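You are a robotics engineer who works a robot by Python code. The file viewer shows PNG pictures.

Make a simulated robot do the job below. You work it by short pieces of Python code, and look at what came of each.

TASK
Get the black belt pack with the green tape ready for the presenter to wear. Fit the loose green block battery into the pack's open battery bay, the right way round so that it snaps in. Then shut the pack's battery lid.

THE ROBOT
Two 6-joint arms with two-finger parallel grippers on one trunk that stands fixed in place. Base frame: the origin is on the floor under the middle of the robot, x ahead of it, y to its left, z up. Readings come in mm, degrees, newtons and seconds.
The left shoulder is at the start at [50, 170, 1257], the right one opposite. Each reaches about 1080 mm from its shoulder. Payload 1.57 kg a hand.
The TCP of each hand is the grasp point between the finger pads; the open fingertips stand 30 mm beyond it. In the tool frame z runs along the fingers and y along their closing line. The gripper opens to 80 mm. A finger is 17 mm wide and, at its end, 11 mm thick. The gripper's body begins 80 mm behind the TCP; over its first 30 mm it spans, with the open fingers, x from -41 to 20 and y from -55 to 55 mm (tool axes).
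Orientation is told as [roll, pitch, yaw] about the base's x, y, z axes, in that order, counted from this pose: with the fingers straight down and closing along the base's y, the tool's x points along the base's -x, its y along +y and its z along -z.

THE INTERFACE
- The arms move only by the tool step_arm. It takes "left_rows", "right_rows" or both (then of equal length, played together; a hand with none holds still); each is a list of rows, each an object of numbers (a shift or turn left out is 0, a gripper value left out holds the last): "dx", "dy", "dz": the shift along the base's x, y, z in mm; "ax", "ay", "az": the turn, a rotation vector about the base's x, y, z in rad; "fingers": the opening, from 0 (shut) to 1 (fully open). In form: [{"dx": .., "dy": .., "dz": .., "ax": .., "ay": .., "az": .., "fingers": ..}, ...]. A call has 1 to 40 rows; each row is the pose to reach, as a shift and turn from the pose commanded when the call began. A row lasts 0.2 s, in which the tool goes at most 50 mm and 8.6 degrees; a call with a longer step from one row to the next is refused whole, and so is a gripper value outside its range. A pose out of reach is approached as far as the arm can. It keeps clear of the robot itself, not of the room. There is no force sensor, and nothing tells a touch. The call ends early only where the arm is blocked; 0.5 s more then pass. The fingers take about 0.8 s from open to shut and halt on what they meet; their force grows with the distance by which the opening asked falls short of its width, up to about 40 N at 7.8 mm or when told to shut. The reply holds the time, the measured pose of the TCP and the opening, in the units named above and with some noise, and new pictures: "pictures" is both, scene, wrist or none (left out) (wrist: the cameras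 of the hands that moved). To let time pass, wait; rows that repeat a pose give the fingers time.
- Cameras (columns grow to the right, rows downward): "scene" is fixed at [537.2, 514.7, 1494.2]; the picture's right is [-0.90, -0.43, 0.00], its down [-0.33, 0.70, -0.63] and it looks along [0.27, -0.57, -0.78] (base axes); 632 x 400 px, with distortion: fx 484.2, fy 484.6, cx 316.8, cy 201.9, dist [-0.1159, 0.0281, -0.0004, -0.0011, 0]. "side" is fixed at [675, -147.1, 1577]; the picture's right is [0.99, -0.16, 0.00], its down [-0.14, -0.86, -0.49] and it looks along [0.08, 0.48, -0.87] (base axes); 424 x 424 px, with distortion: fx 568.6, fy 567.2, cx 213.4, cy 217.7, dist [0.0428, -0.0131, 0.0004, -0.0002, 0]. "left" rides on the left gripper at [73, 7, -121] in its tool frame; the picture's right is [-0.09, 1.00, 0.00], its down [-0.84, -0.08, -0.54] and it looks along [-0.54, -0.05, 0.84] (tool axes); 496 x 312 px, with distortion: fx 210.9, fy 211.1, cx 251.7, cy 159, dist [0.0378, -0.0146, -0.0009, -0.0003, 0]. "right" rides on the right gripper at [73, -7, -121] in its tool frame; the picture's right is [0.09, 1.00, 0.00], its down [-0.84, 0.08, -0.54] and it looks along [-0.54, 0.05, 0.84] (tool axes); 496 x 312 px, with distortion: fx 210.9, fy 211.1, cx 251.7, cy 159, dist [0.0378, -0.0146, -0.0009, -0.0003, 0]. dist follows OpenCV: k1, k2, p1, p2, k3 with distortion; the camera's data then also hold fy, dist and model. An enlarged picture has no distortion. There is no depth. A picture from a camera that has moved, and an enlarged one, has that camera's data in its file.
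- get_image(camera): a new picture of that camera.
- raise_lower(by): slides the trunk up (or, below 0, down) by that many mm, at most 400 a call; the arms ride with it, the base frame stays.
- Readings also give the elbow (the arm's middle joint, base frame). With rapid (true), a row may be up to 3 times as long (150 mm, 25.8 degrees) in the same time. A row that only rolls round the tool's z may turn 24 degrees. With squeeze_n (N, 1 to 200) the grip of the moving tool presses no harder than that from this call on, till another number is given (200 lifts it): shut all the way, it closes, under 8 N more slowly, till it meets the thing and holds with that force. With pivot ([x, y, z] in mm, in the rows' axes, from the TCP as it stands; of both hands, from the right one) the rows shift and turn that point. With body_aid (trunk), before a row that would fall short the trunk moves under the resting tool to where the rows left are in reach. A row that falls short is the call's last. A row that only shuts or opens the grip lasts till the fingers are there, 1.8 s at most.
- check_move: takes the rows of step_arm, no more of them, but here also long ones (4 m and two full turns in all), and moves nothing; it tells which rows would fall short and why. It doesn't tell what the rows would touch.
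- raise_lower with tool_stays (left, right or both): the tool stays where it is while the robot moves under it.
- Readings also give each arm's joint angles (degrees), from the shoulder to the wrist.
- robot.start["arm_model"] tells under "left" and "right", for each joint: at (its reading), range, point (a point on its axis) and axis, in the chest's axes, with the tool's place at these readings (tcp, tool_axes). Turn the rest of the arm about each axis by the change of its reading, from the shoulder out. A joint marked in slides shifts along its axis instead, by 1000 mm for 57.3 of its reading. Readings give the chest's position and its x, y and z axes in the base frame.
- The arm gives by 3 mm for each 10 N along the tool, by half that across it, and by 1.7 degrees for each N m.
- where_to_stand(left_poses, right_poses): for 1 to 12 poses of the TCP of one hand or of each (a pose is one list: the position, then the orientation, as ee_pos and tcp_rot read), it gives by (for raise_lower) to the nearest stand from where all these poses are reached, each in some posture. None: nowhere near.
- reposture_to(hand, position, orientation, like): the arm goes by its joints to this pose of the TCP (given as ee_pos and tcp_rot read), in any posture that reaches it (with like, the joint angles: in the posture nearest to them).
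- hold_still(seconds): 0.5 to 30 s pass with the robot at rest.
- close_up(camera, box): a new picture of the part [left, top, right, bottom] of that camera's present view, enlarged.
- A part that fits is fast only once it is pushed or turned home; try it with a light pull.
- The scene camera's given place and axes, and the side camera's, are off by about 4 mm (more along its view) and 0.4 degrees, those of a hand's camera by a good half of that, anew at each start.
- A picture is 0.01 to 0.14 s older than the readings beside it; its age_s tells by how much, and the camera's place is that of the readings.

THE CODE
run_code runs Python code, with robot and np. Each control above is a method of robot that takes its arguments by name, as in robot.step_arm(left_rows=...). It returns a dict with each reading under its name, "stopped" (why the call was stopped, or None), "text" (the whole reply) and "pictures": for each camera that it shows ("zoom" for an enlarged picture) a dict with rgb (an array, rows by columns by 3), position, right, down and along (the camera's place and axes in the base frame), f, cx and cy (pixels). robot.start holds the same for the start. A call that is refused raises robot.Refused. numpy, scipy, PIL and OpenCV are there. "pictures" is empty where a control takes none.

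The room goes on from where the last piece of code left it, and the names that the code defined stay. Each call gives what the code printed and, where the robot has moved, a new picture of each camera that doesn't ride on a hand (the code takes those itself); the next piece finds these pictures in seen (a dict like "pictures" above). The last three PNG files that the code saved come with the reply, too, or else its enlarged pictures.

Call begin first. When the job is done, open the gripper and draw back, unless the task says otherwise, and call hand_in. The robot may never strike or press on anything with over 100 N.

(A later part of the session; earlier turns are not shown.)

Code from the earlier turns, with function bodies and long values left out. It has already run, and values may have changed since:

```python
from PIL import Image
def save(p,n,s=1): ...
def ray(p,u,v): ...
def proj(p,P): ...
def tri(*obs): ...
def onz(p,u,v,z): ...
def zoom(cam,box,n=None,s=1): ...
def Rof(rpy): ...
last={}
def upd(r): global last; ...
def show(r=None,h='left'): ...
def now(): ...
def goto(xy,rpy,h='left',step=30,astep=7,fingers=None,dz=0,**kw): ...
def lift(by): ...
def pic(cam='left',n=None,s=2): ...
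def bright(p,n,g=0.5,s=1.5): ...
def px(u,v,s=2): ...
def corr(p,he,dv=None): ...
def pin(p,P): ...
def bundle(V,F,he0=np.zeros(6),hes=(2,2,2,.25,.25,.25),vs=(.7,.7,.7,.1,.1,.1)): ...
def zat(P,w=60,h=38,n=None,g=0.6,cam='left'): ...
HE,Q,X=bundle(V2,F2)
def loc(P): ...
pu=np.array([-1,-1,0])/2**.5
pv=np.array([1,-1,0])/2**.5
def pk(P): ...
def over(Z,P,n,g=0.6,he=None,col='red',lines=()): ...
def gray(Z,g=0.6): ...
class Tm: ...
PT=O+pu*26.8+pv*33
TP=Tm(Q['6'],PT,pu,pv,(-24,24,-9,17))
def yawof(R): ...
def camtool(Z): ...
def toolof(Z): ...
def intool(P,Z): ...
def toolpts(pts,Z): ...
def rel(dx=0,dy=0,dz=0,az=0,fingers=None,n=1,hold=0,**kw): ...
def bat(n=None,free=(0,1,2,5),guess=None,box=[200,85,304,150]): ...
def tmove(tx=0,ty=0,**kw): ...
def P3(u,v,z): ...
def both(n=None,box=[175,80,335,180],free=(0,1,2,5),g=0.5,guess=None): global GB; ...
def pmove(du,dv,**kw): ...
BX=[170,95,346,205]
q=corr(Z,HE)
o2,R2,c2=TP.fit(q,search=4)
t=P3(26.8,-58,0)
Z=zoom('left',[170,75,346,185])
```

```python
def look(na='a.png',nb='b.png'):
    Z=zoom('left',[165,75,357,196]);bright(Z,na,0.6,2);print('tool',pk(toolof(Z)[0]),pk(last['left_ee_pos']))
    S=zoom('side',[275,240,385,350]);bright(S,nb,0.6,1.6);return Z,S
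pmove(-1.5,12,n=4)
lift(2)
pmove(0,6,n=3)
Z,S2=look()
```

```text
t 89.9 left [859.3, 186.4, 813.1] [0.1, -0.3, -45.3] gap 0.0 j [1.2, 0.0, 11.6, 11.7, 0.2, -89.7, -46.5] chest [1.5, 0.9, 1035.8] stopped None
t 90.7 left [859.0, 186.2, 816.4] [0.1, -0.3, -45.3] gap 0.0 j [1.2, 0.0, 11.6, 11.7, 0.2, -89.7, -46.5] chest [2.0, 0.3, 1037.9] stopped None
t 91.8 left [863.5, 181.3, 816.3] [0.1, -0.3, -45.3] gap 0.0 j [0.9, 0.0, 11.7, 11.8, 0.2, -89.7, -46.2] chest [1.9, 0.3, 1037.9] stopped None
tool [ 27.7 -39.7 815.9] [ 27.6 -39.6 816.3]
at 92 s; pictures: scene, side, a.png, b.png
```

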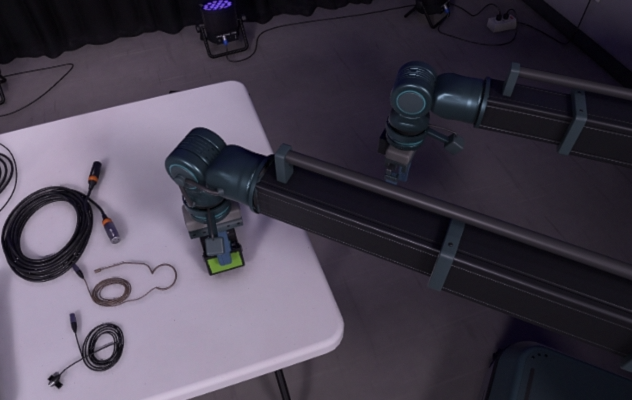

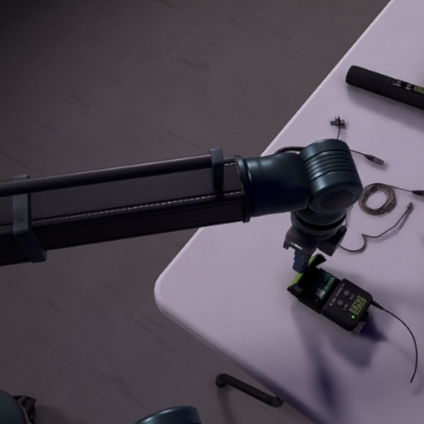

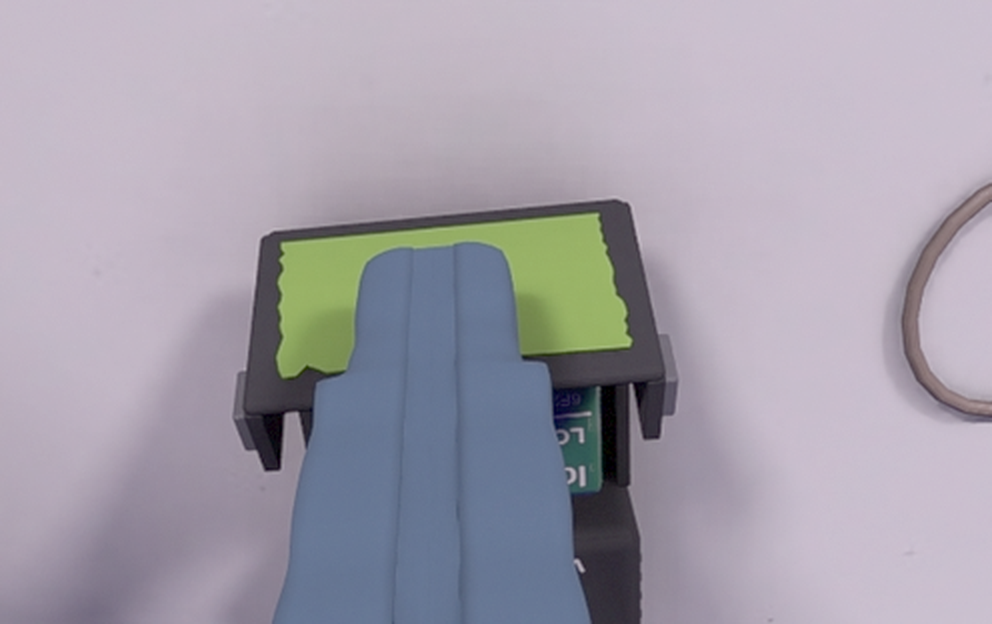

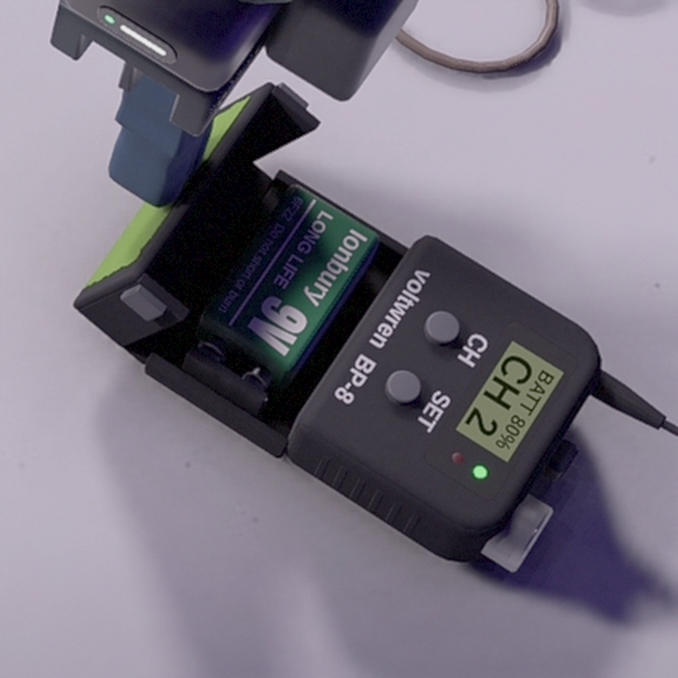

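```python
lift(2.2)
pmove(0,8,n=3)
lift(0.8)
pmove(0,14,n=5)
Z,S3=look()
```

```text
t 92.3 left [864.3, 182.2, 818.7] [0.1, -0.3, -45.3] gap 0.0 j [0.9, 0.0, 11.7, 11.8, 0.2, -89.7, -46.2] chest [1.9, -0.7, 1039.7] stopped None
t 93.2 left [867.7, 175.7, 816.9] [0.1, -0.3, -45.3] gap 0.0 j [0.5, 0.0, 11.9, 12.0, 0.2, -89.7, -45.8] chest [2.0, -0.8, 1039.5] stopped None
t 93.8 left [867.5, 174.7, 819.0] [0.1, -0.3, -45.3] gap 0.0 j [0.4, 0.0, 11.9, 12.0, 0.2, -89.7, -45.7] chest [1.2, -0.4, 1041.0] stopped None
t 95.1 left [880.0, 165.4, 819.1] [0.1, -0.3, -45.3] gap 0.0 j [-0.2, 0.0, 12.2, 12.3, 0.2, -89.7, -45.1] chest [1.3, -0.4, 1040.8] stopped None
tool [ 26.6 -15.9 819.6] [ 27.2 -16.7 819.1]
at 95 s; pictures: scene, side, a.png, b.png
```

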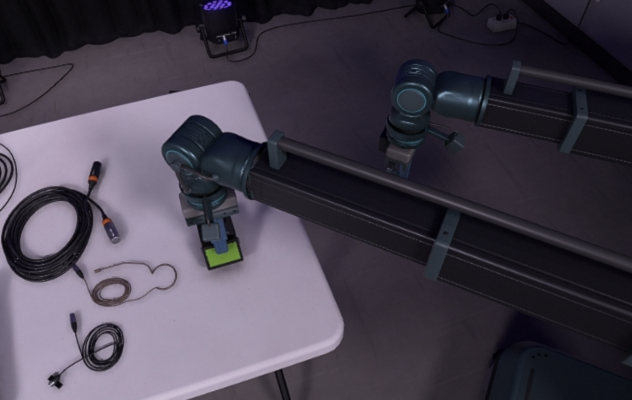

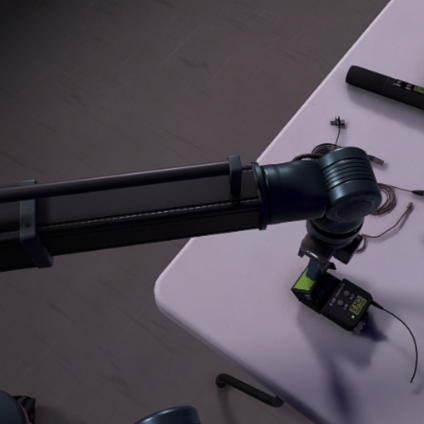

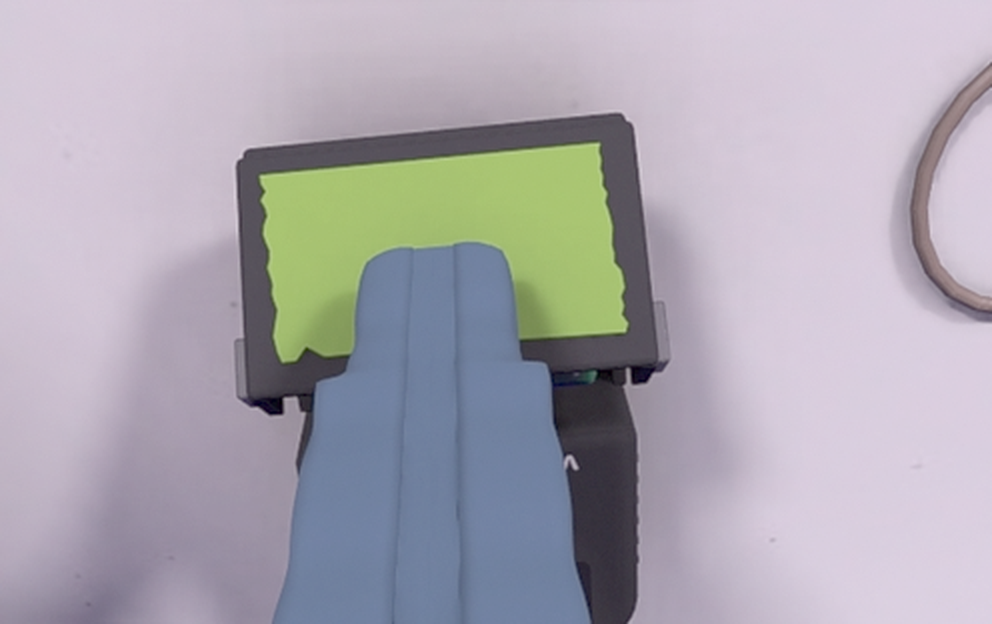

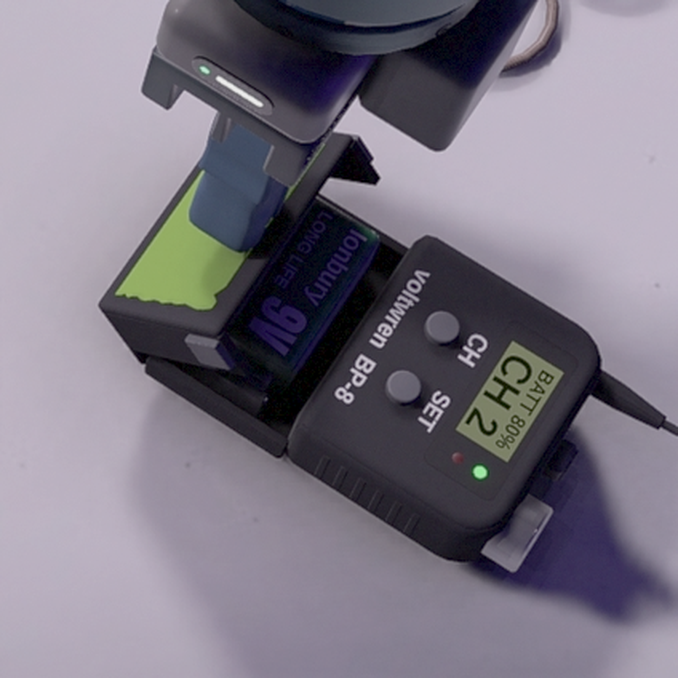

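```python
pmove(0,5,n=2);lift(-2.5)
pmove(0,5,n=2);lift(-3.5)
pmove(0,5,n=2);lift(-3.5)
pmove(0,4,n=2);lift(-3)
pmove(0,3.5,n=2)
Z,S4=look()
```

```text
t 95.8 left [882.2, 162.6, 819.5] [0.1, -0.3, -45.3] gap 0.0 j [-0.5, 0.0, 12.3, 12.4, 0.2, -89.7, -44.8] chest [1.3, -0.4, 1040.8] stopped None
t 96.4 left [881.8, 162.5, 816.7] [0.1, -0.3, -45.3] gap 0.0 j [-0.5, 0.0, 12.3, 12.4, 0.2, -89.6, -44.8] chest [1.6, -0.4, 1036.8] stopped None
t 97.3 left [884.2, 159.4, 816.6] [0.1, -0.3, -45.3] gap 0.0 j [-0.7, 0.0, 12.4, 12.5, 0.2, -89.7, -44.6] chest [1.6, -0.4, 1036.4] stopped None
t 98.1 left [885.5, 158.2, 812.4] [0.1, -0.3, -45.3] gap 0.0 j [-0.7, 0.0, 12.4, 12.5, 0.2, -89.6, -44.6] chest [1.8, -0.9, 1034.5] stopped None
t 98.8 left [888.8, 156.2, 813.5] [0.2, -0.3, -45.3] gap 0.0 j [-0.9, 0.0, 12.4, 12.5, 0.2, -89.6, -44.4] chest [1.8, -0.9, 1034.6] stopped None
t 99.5 left [889.4, 155.9, 808.6] [0.1, -0.3, -45.3] gap 0.0 j [-0.9, 0.0, 12.5, 12.6, 0.2, -89.7, -44.4] chest [2.3, 0.3, 1029.9] stopped None
t 100.4 left [891.3, 152.0, 808.2] [0.1, -0.3, -45.3] gap 0.0 j [-1.2, 0.0, 12.5, 12.6, 0.2, -89.7, -44.2] chest [2.3, 0.3, 1030.1] stopped None
t 101.2 left [891.4, 153.7, 806.5] [0.1, -0.3, -45.3] gap 0.0 j [-1.1, 0.0, 12.5, 12.6, 0.2, -89.7, -44.2] chest [1.3, 0.2, 1028.3] stopped None
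t 102.4 left [893.6, 148.8, 806.3] [0.1, -0.3, -45.3] gap 0.0 j [-1.3, 0.0, 12.6, 12.7, 0.2, -89.7, -44.0] chest [1.3, 0.2, 1028.4] stopped None
tool [ 27.5   3.8 806.5] [ 29.3   4.7 806.3]
at 102 s; pictures: scene, side, a.png, b.png
```

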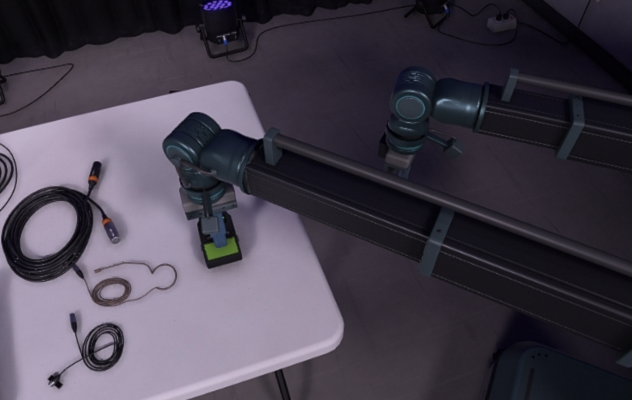

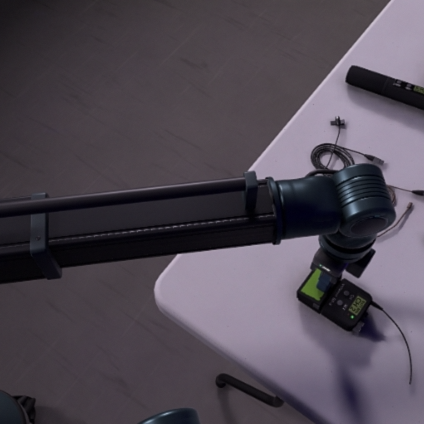

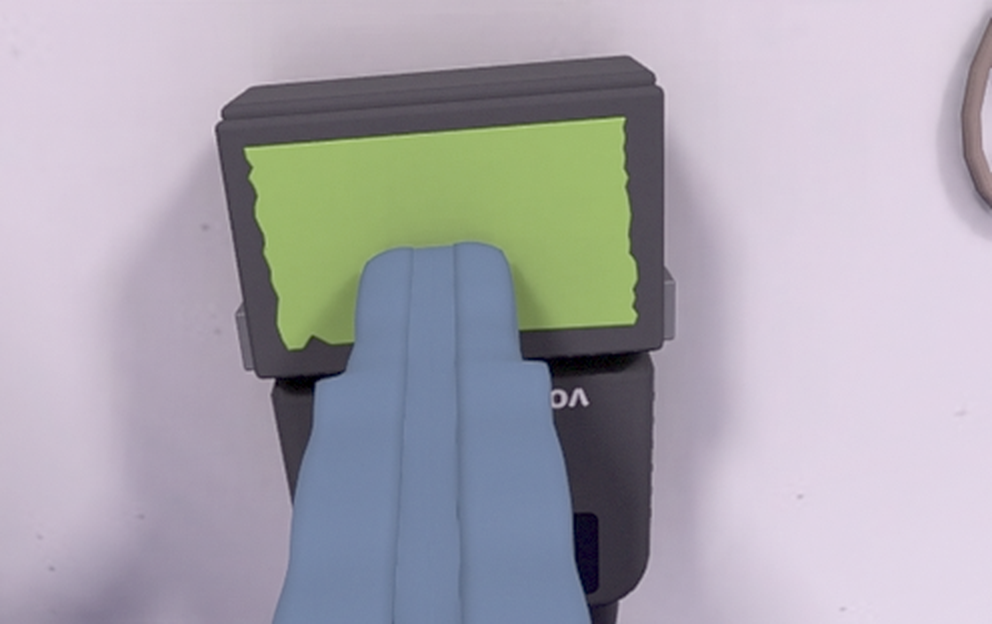

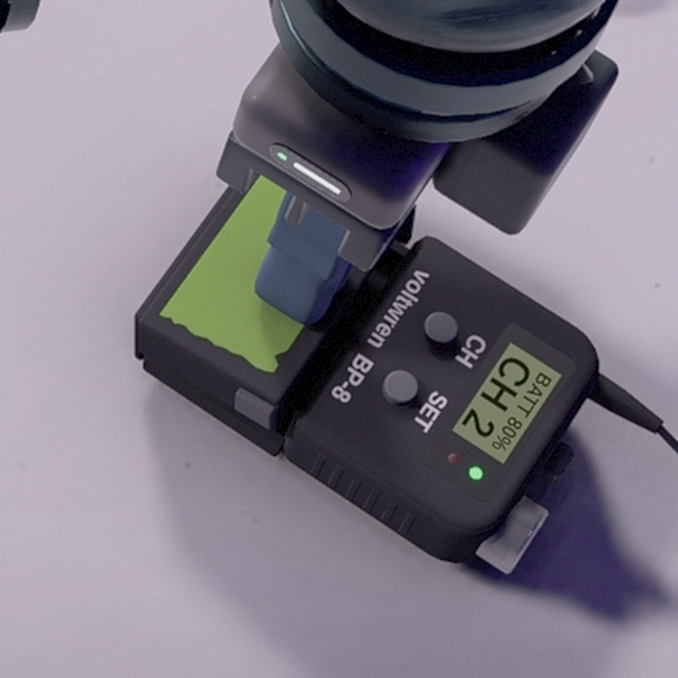

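```python
pmove(0,3,n=2)
lift(-2.5)
lift(-2.5)
Z,S5=look()
```

```text
t 103.3 left [896.2, 147.2, 806.0] [0.1, -0.3, -45.3] gap 0.0 j [-1.5, 0.0, 12.6, 12.7, 0.2, -89.7, -43.8] chest [1.3, 0.2, 1028.4] stopped None
t 103.9 left [896.4, 148.1, 805.2] [0.1, -0.3, -45.3] gap 0.0 j [-1.5, 0.0, 12.7, 12.8, 0.2, -89.7, -43.8] chest [1.4, -0.3, 1025.9] stopped None
t 104.5 left [896.2, 147.3, 801.7] [0.0, -0.5, -45.3] gap 0.0 j [-1.5, 0.0, 12.7, 12.8, 0.2, -89.6, -43.8] chest [0.8, -0.4, 1023.0] stopped None
tool [ 28.9   9.4 803. ] [ 28.5   7.6 801.7]
at 104 s; pictures: scene, side, a.png, b.png
```

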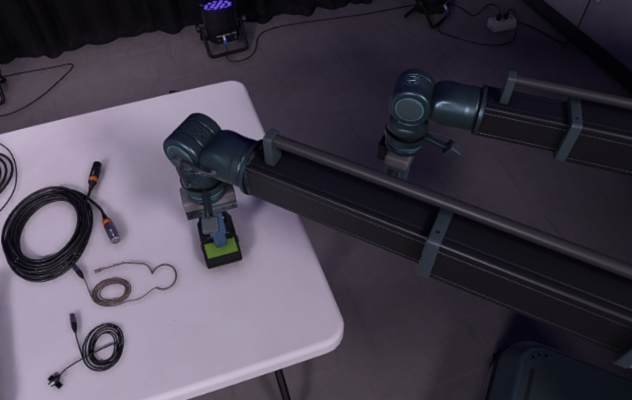

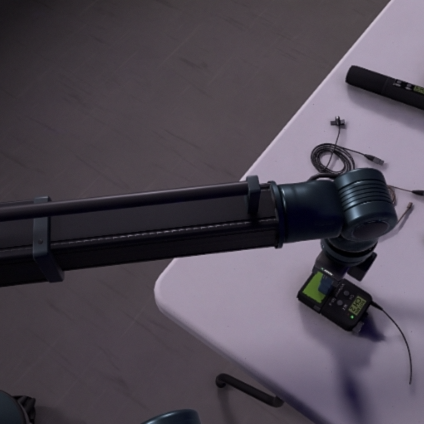

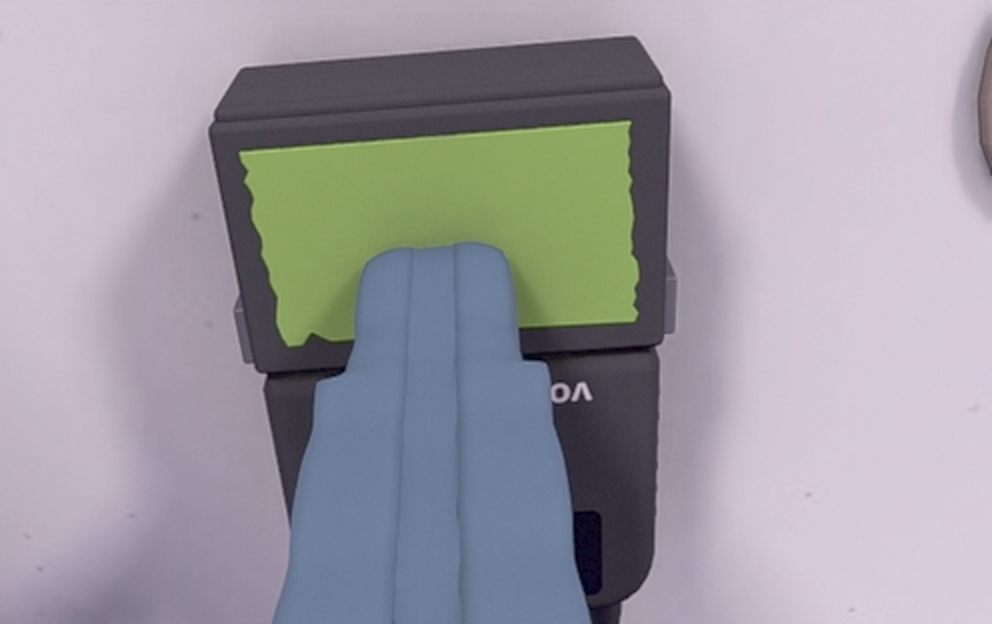

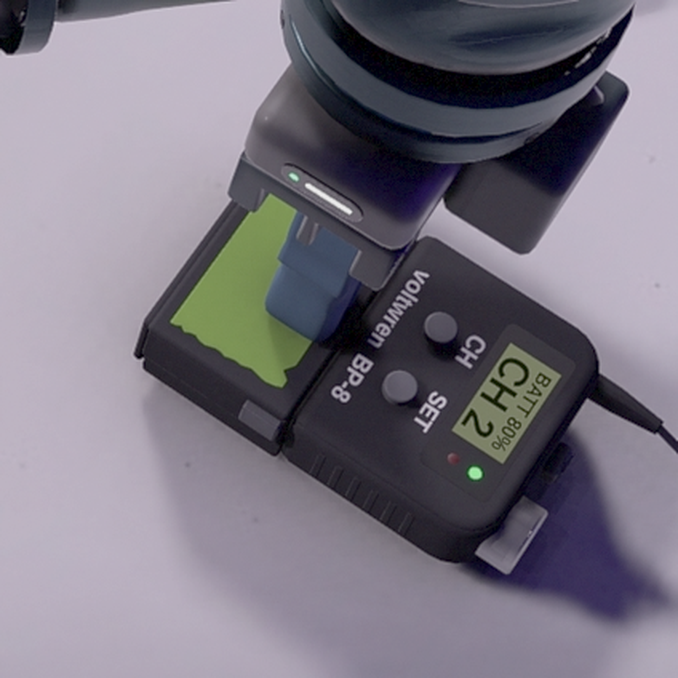

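```python
lift(-2)
Z,S6=look('a.png','c.png')
lift(-1.5)
now()
Z,S7=look('a.png','b.png')
```

```text
t 105.3 left [896.1, 147.3, 801.3] [0.1, -0.5, -45.3] gap 0.0 j [-1.5, 0.0, 12.7, 12.8, 0.1, -89.6, -43.8] chest [1.0, -0.1, 1022.1] stopped None
tool [ 29.    9.2 802.6] [ 28.6   7.5 801.3]
t 105.8 left [897.2, 147.9, 801.2] [0.4, -0.6, -45.3] gap 0.0 j [-1.5, 0.0, 12.7, 12.8, 0.1, -89.5, -43.8] chest [-1.0, 0.2, 1018.9] stopped None
tool [ 28.6   8.2 800.4] [ 27.5   7.8 801.1]
at 106 s; pictures: scene, side, c.png, a.png, b.png
```

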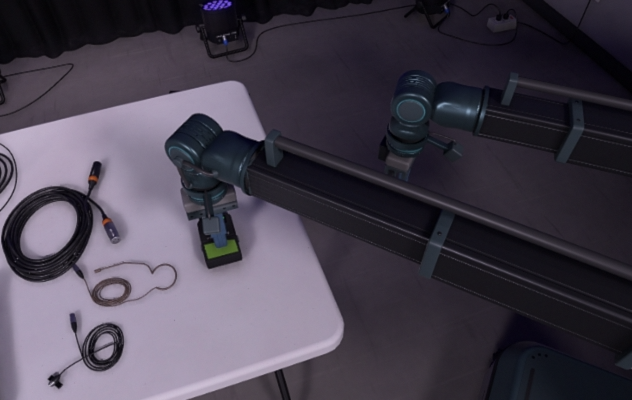

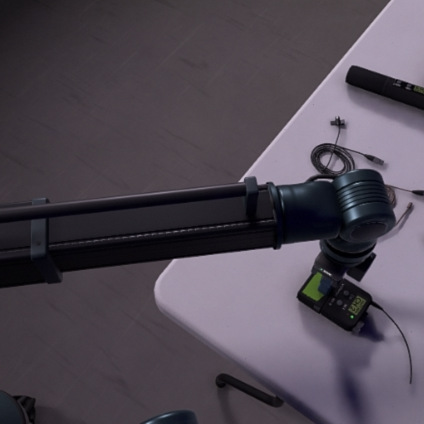

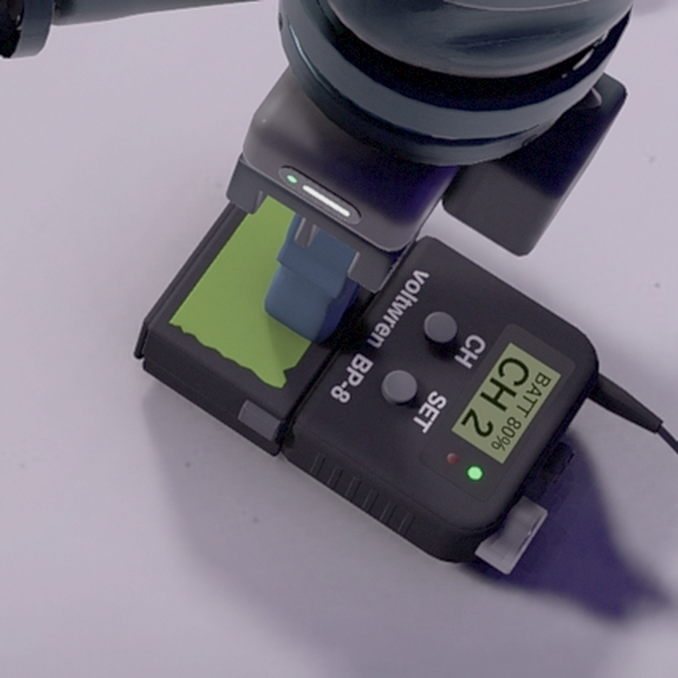

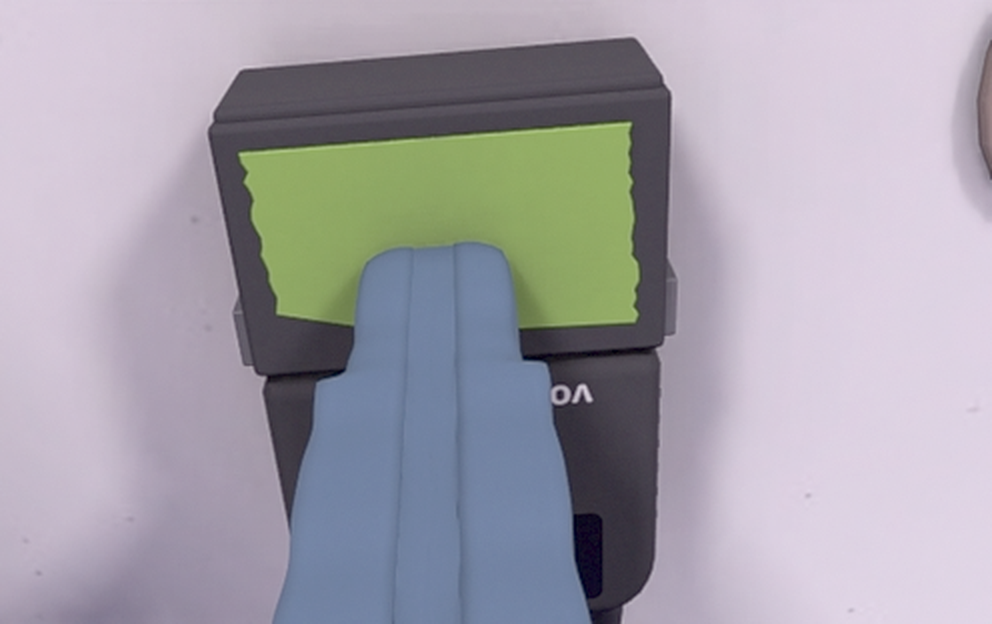

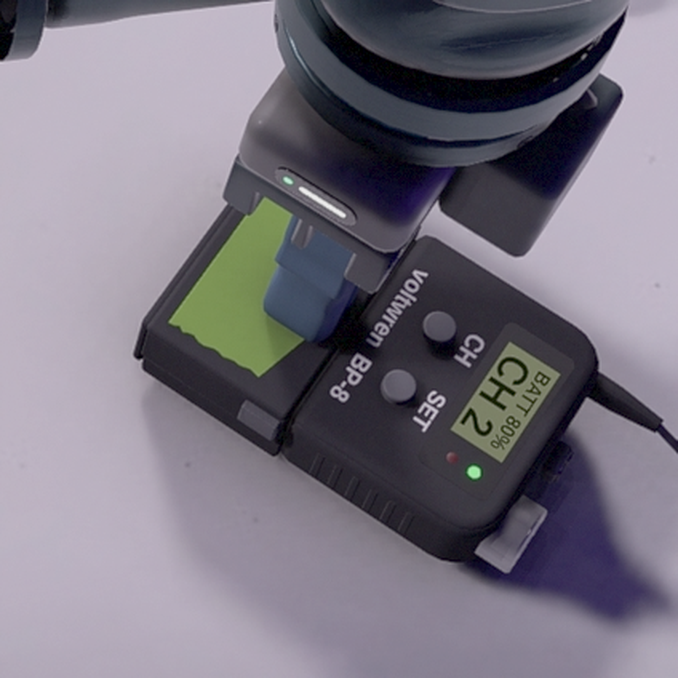

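```python
lift(6)
lift(45)
rel(fingers=1.0,hold=4)
robot.hold_still(seconds=2)
Za=zat(P3(26.8,15,770),80,50,'a.png',0.5)
S8=zoom('side',[285,250,385,350]);bright(S8,'b.png',0.5,1.8)
goto(P3(-25,10,0)[:2],[0,0,-135],step=20)
Zb=zat(P3(26.8,15,765),64,40,'c.png',0.5)
```

```text
t 107.1 left [895.8, 146.9, 804.0] [0.1, -0.4, -45.4] gap 0.0 j [-1.5, 0.0, 12.7, 12.8, 0.2, -89.7, -43.8] chest [2.3, 0.2, 1025.0] stopped None
t 108.2 left [895.4, 146.9, 849.6] [0.1, -0.4, -45.4] gap 0.0 j [-1.5, 0.0, 12.7, 12.8, 0.2, -89.7, -43.8] chest [1.7, 1.1, 1069.7] stopped None
t 110.4 left [895.6, 146.9, 849.6] [-0.2, -0.1, -45.3] gap 79.7 j [-1.5, 0.0, 12.7, 12.8, 0.2, -89.9, -43.8] chest [1.6, 1.1, 1069.7] stopped None
t 114.7 left [923.2, 174.0, 849.1] [0.2, 0.1, -110.7] gap 79.7 j [0.3, 0.0, 13.5, 13.5, 0.0, -89.5, -111.0] chest [1.6, 1.2, 1069.7] stopped None
at 115 s; pictures: scene, side, a.png, b.png, c.png
```

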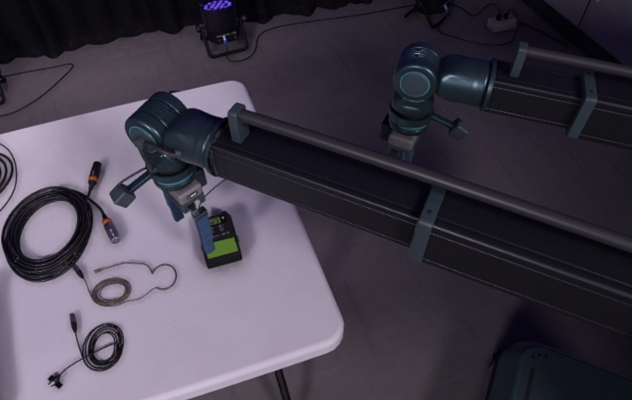

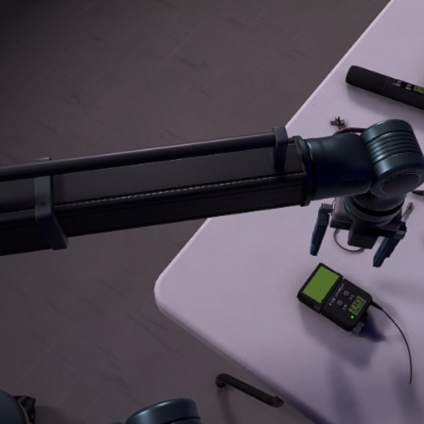

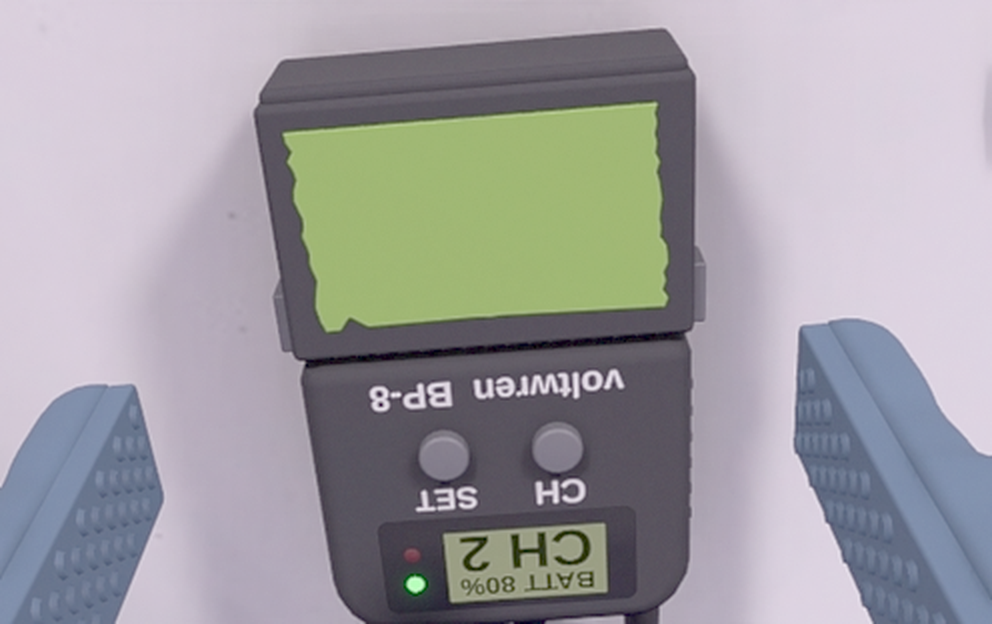

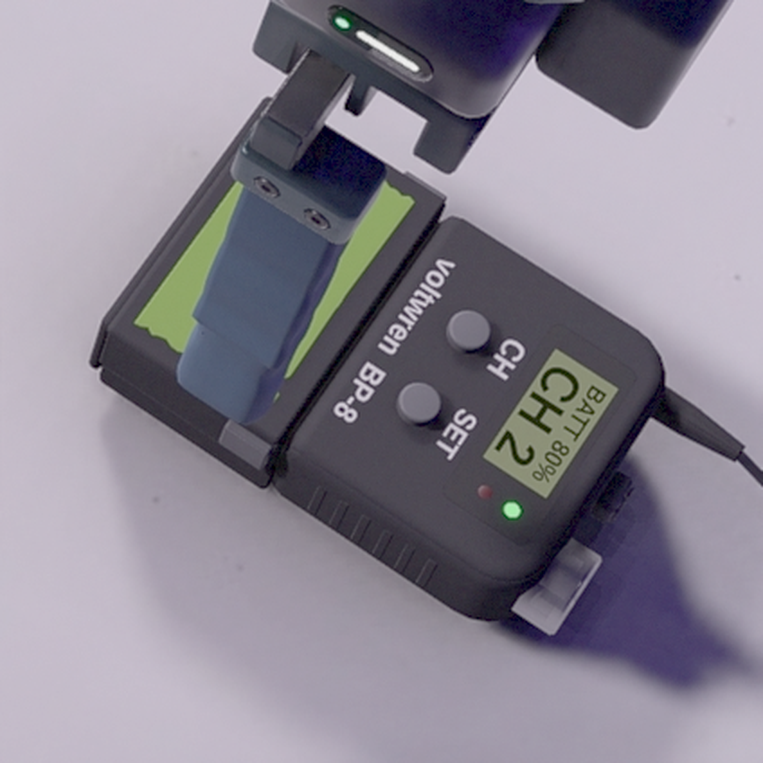

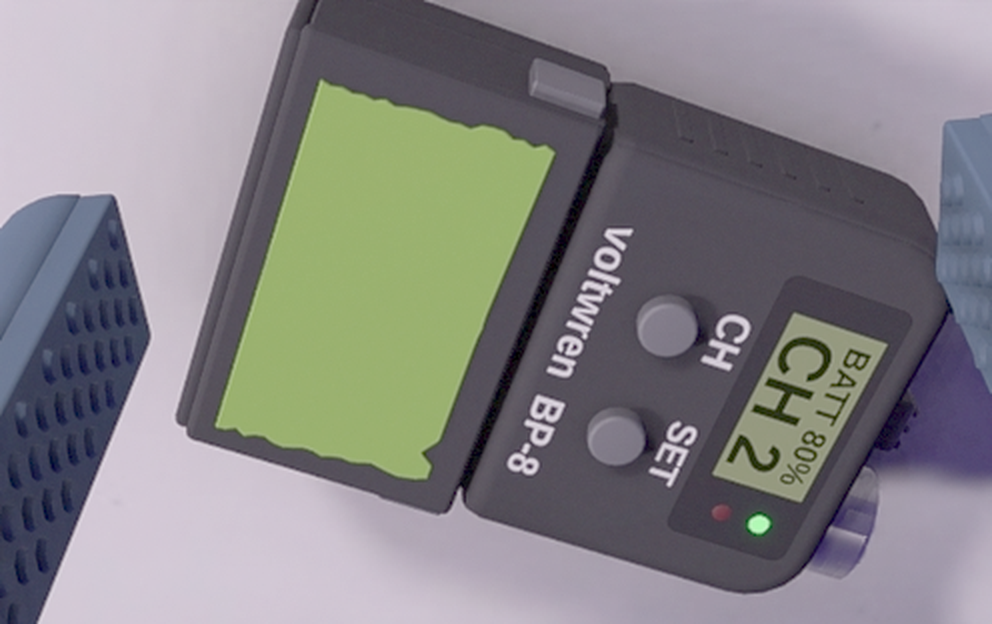

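```python
goto(P3(60,10,0)[:2],[0,0,45],step=20)
Zc=zat(P3(26.8,15,765),64,40,'a.png',0.5)
qa,qb=corr(Za,HE),corr(Zb,HE)
for k,(a1,b1) in {'hingeR':((283,133),(217,428)),'hingeL':((657,102),(320,80)),'tipL':((667,305),(555,151)),'notch':((350,318),(422,454)),'CH':((557,446),(667,327)),'SET':((443,454),(616,437)),'led':((412,555),(721,513))}.items():
    P,e=tri((qa,*px(*a1)),(qb,*px(*b1)));print(k,pk(P),e)
S9=zoom('side',[275,240,385,350])
def crop(S): return Image.fromarray((255*(S['rgb'][150:330,70:250]/255.)**0.45).astype(np.uint8)).resize((540,540),Image.LANCZOS)
im=Image.new('RGB',(1620,540))
for i,S in enumerate((S5,S6,S9)): im.paste(crop(S),(540*i,0))
im.save('b.png')
```

```text
t 119.6 left [877.0, 122.9, 848.8] [0.4, -0.1, 45.0] gap 79.7 j [-3.4, 0.0, 12.2, 12.3, -0.3, -90.1, 48.3] chest [1.6, 1.0, 1069.7] stopped None
hingeR [ 54.5 -16.2 770.3] [0.3, 0.3]
hingeL [ -1.1 -15.5 771.1] [0.3, 0.3]
tipL [ -1.9  15.6 771.9] [0.1, 0.1]
notch [ 48.6  13.  771.6] [0.1, 0.1]
CH [ 17.1  38.5 772.8] [0.1, 0.1]
SET [ 36.5  38.3 772.4] [0.0, 0.0]
led [ 44.2  57.7 772.3] [0.1, 0.1]
at 120 s; pictures: scene, side, a.png, b.png
```

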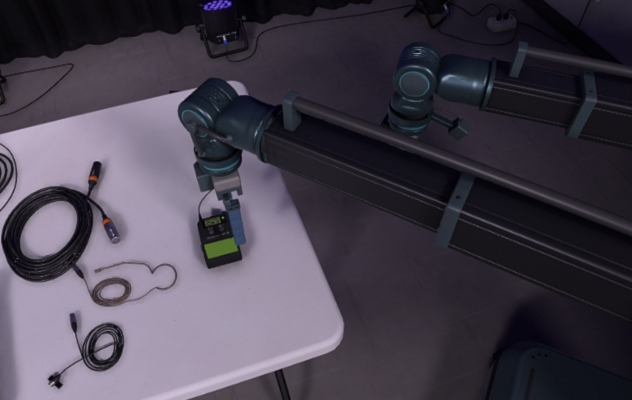

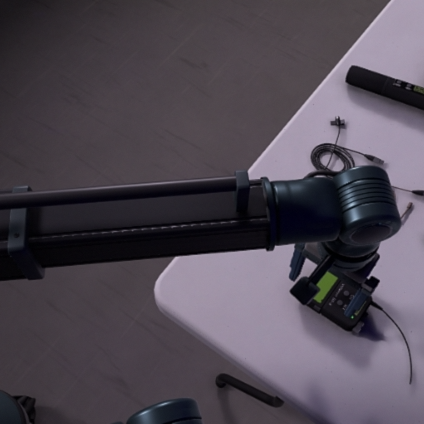

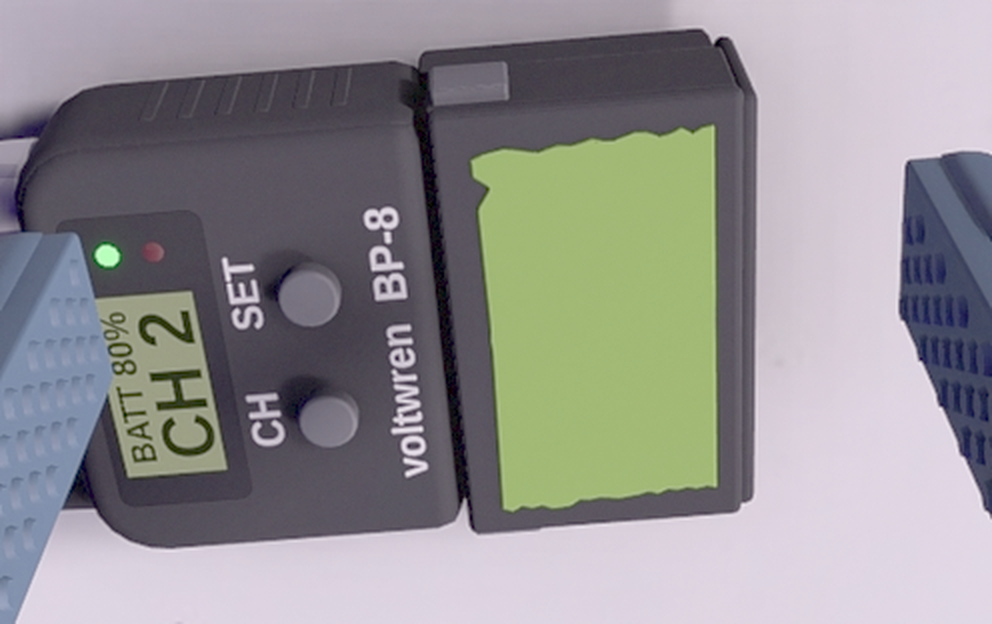

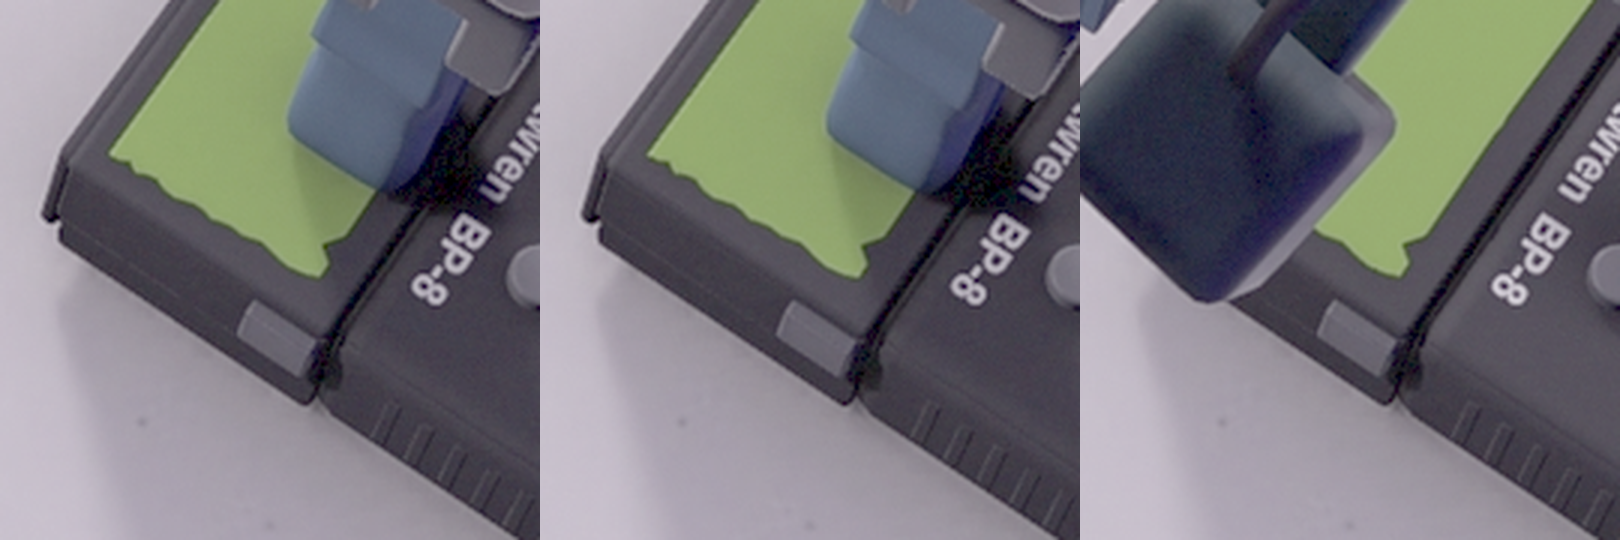

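```python
goto(P3(100,0,0)[:2],[0,0,45],step=20)
lift(-35)
Zd=zat(P3(59,8,760),42,26,'a.png',0.45)
Ze=zat(P3(30,15,765),72,45,'b.png',0.5)
```

```text
t 120.7 left [841.3, 102.0, 849.7] [0.0, 0.1, 44.9] gap 79.7 j [-4.9, 0.0, 11.2, 11.3, 0.1, -89.9, 49.8] chest [1.6, 1.1, 1069.7] stopped None
t 121.8 left [841.9, 102.3, 812.9] [0.0, 0.1, 44.9] gap 79.7 j [-4.9, 0.0, 11.2, 11.3, 0.1, -90.0, 49.7] chest [1.9, -0.5, 1036.3] stopped None
at 122 s; pictures: scene, side, a.png, b.png
```

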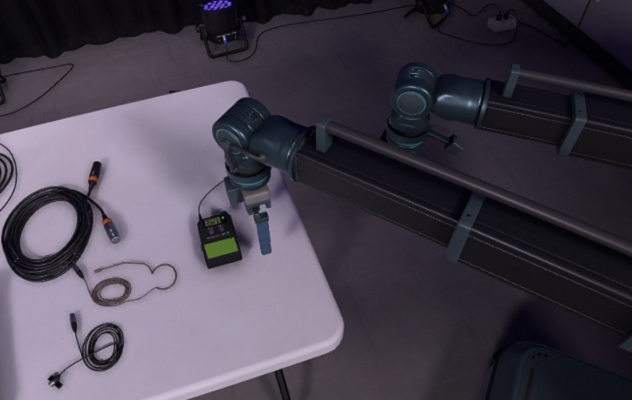

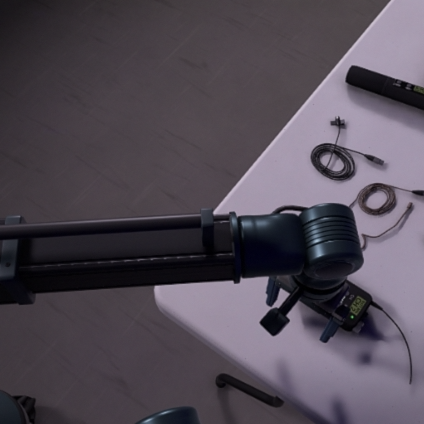

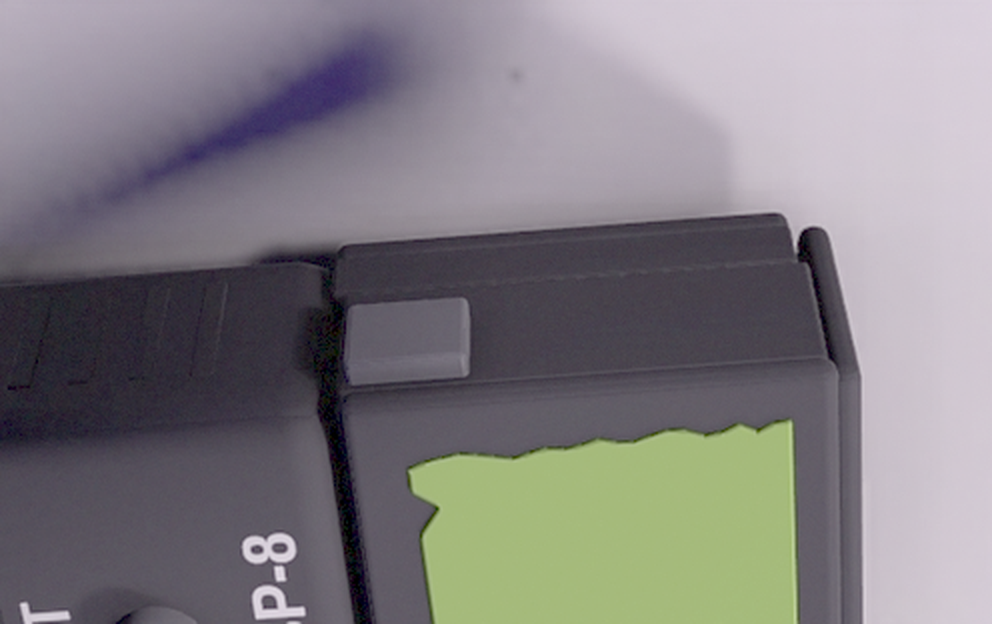

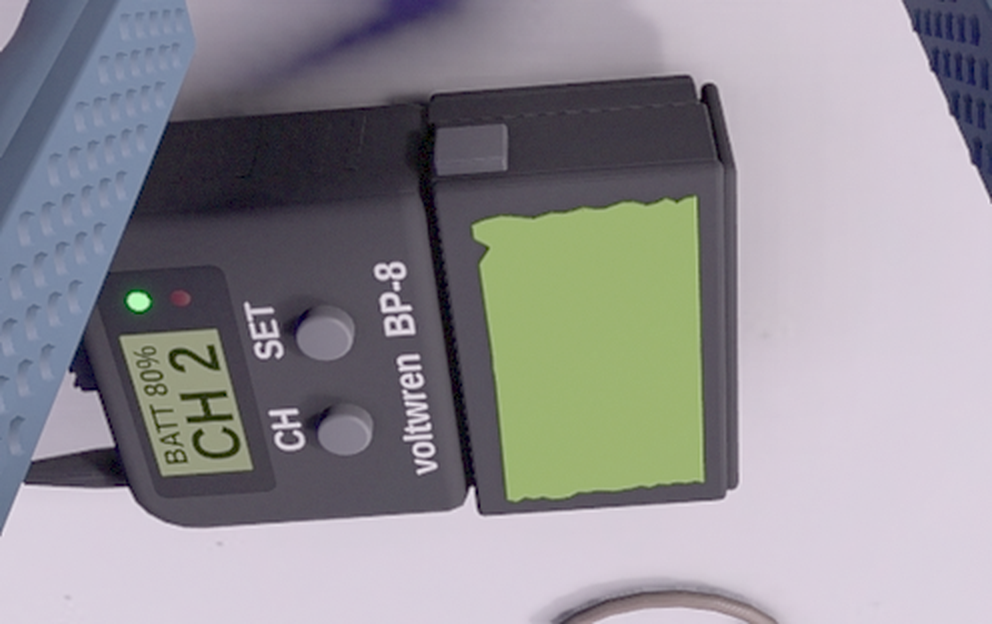

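```python
lift(220)
goto([700,170],[0,0,0],step=30)
robot.hold_still(seconds=3)
zoom('side',[270,235,390,355],'a.png',1.5)
zoom('scene',[160,180,300,320],'b.png',1.5)
```

```text
t 124.8 left [840.2, 102.3, 1034.2] [0.0, 0.2, 44.9] gap 79.7 j [-4.9, 0.0, 11.2, 11.3, 0.1, -90.0, 49.7] chest [1.0, -0.2, 1255.6] stopped None
t 126.7 left [701.0, 171.3, 1034.6] [-0.2, -0.3, -0.2] gap 79.7 j [0.2, 0.0, 7.1, 7.1, 0.2, -89.7, -0.4] chest [0.7, -0.0, 1255.7] stopped None
at 130 s; pictures: scene, side, a.png, b.png
```

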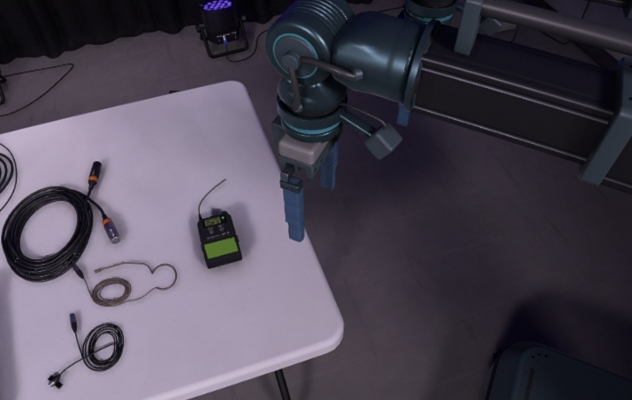

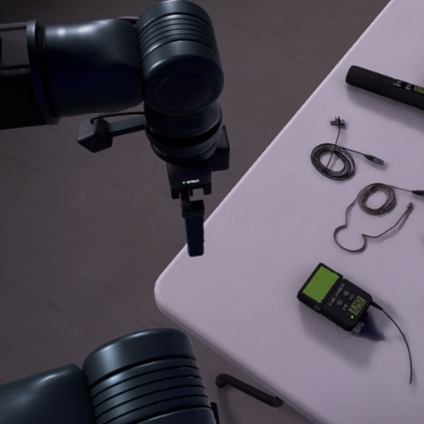

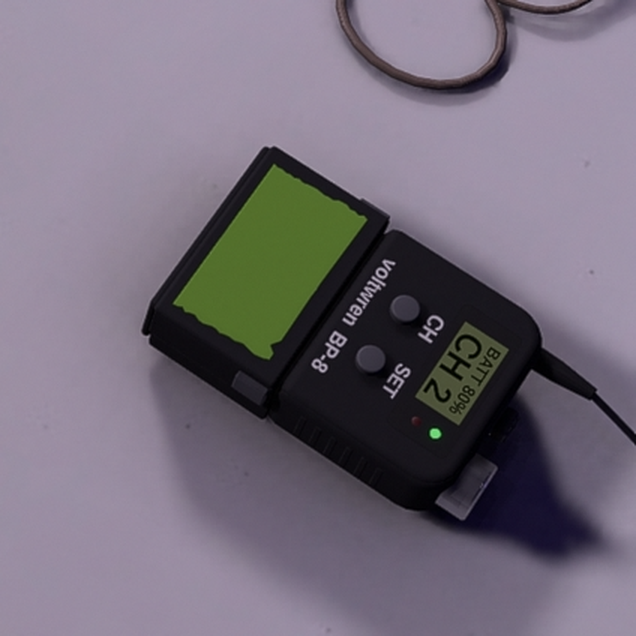

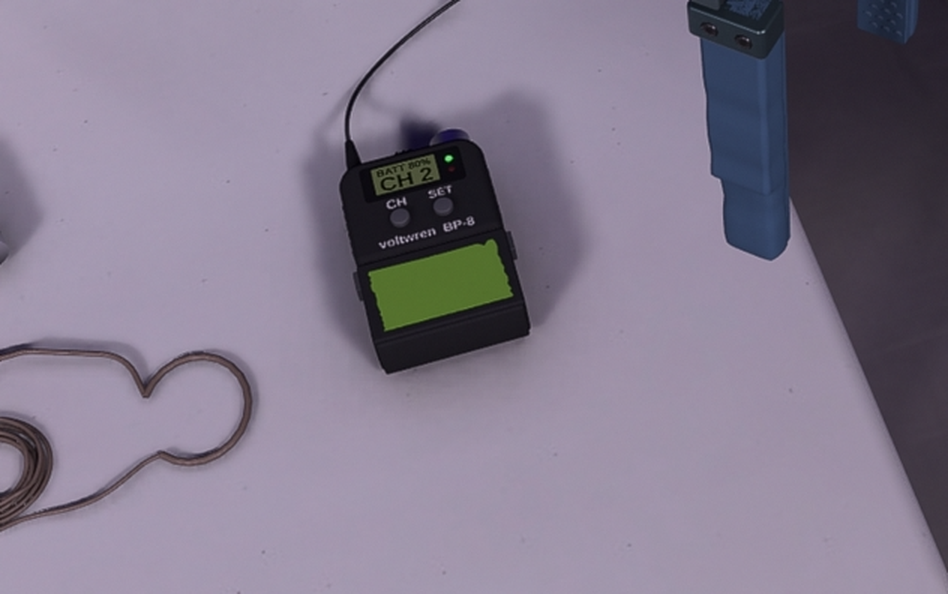

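Request:
hand_in()

```text
Handed in.
```

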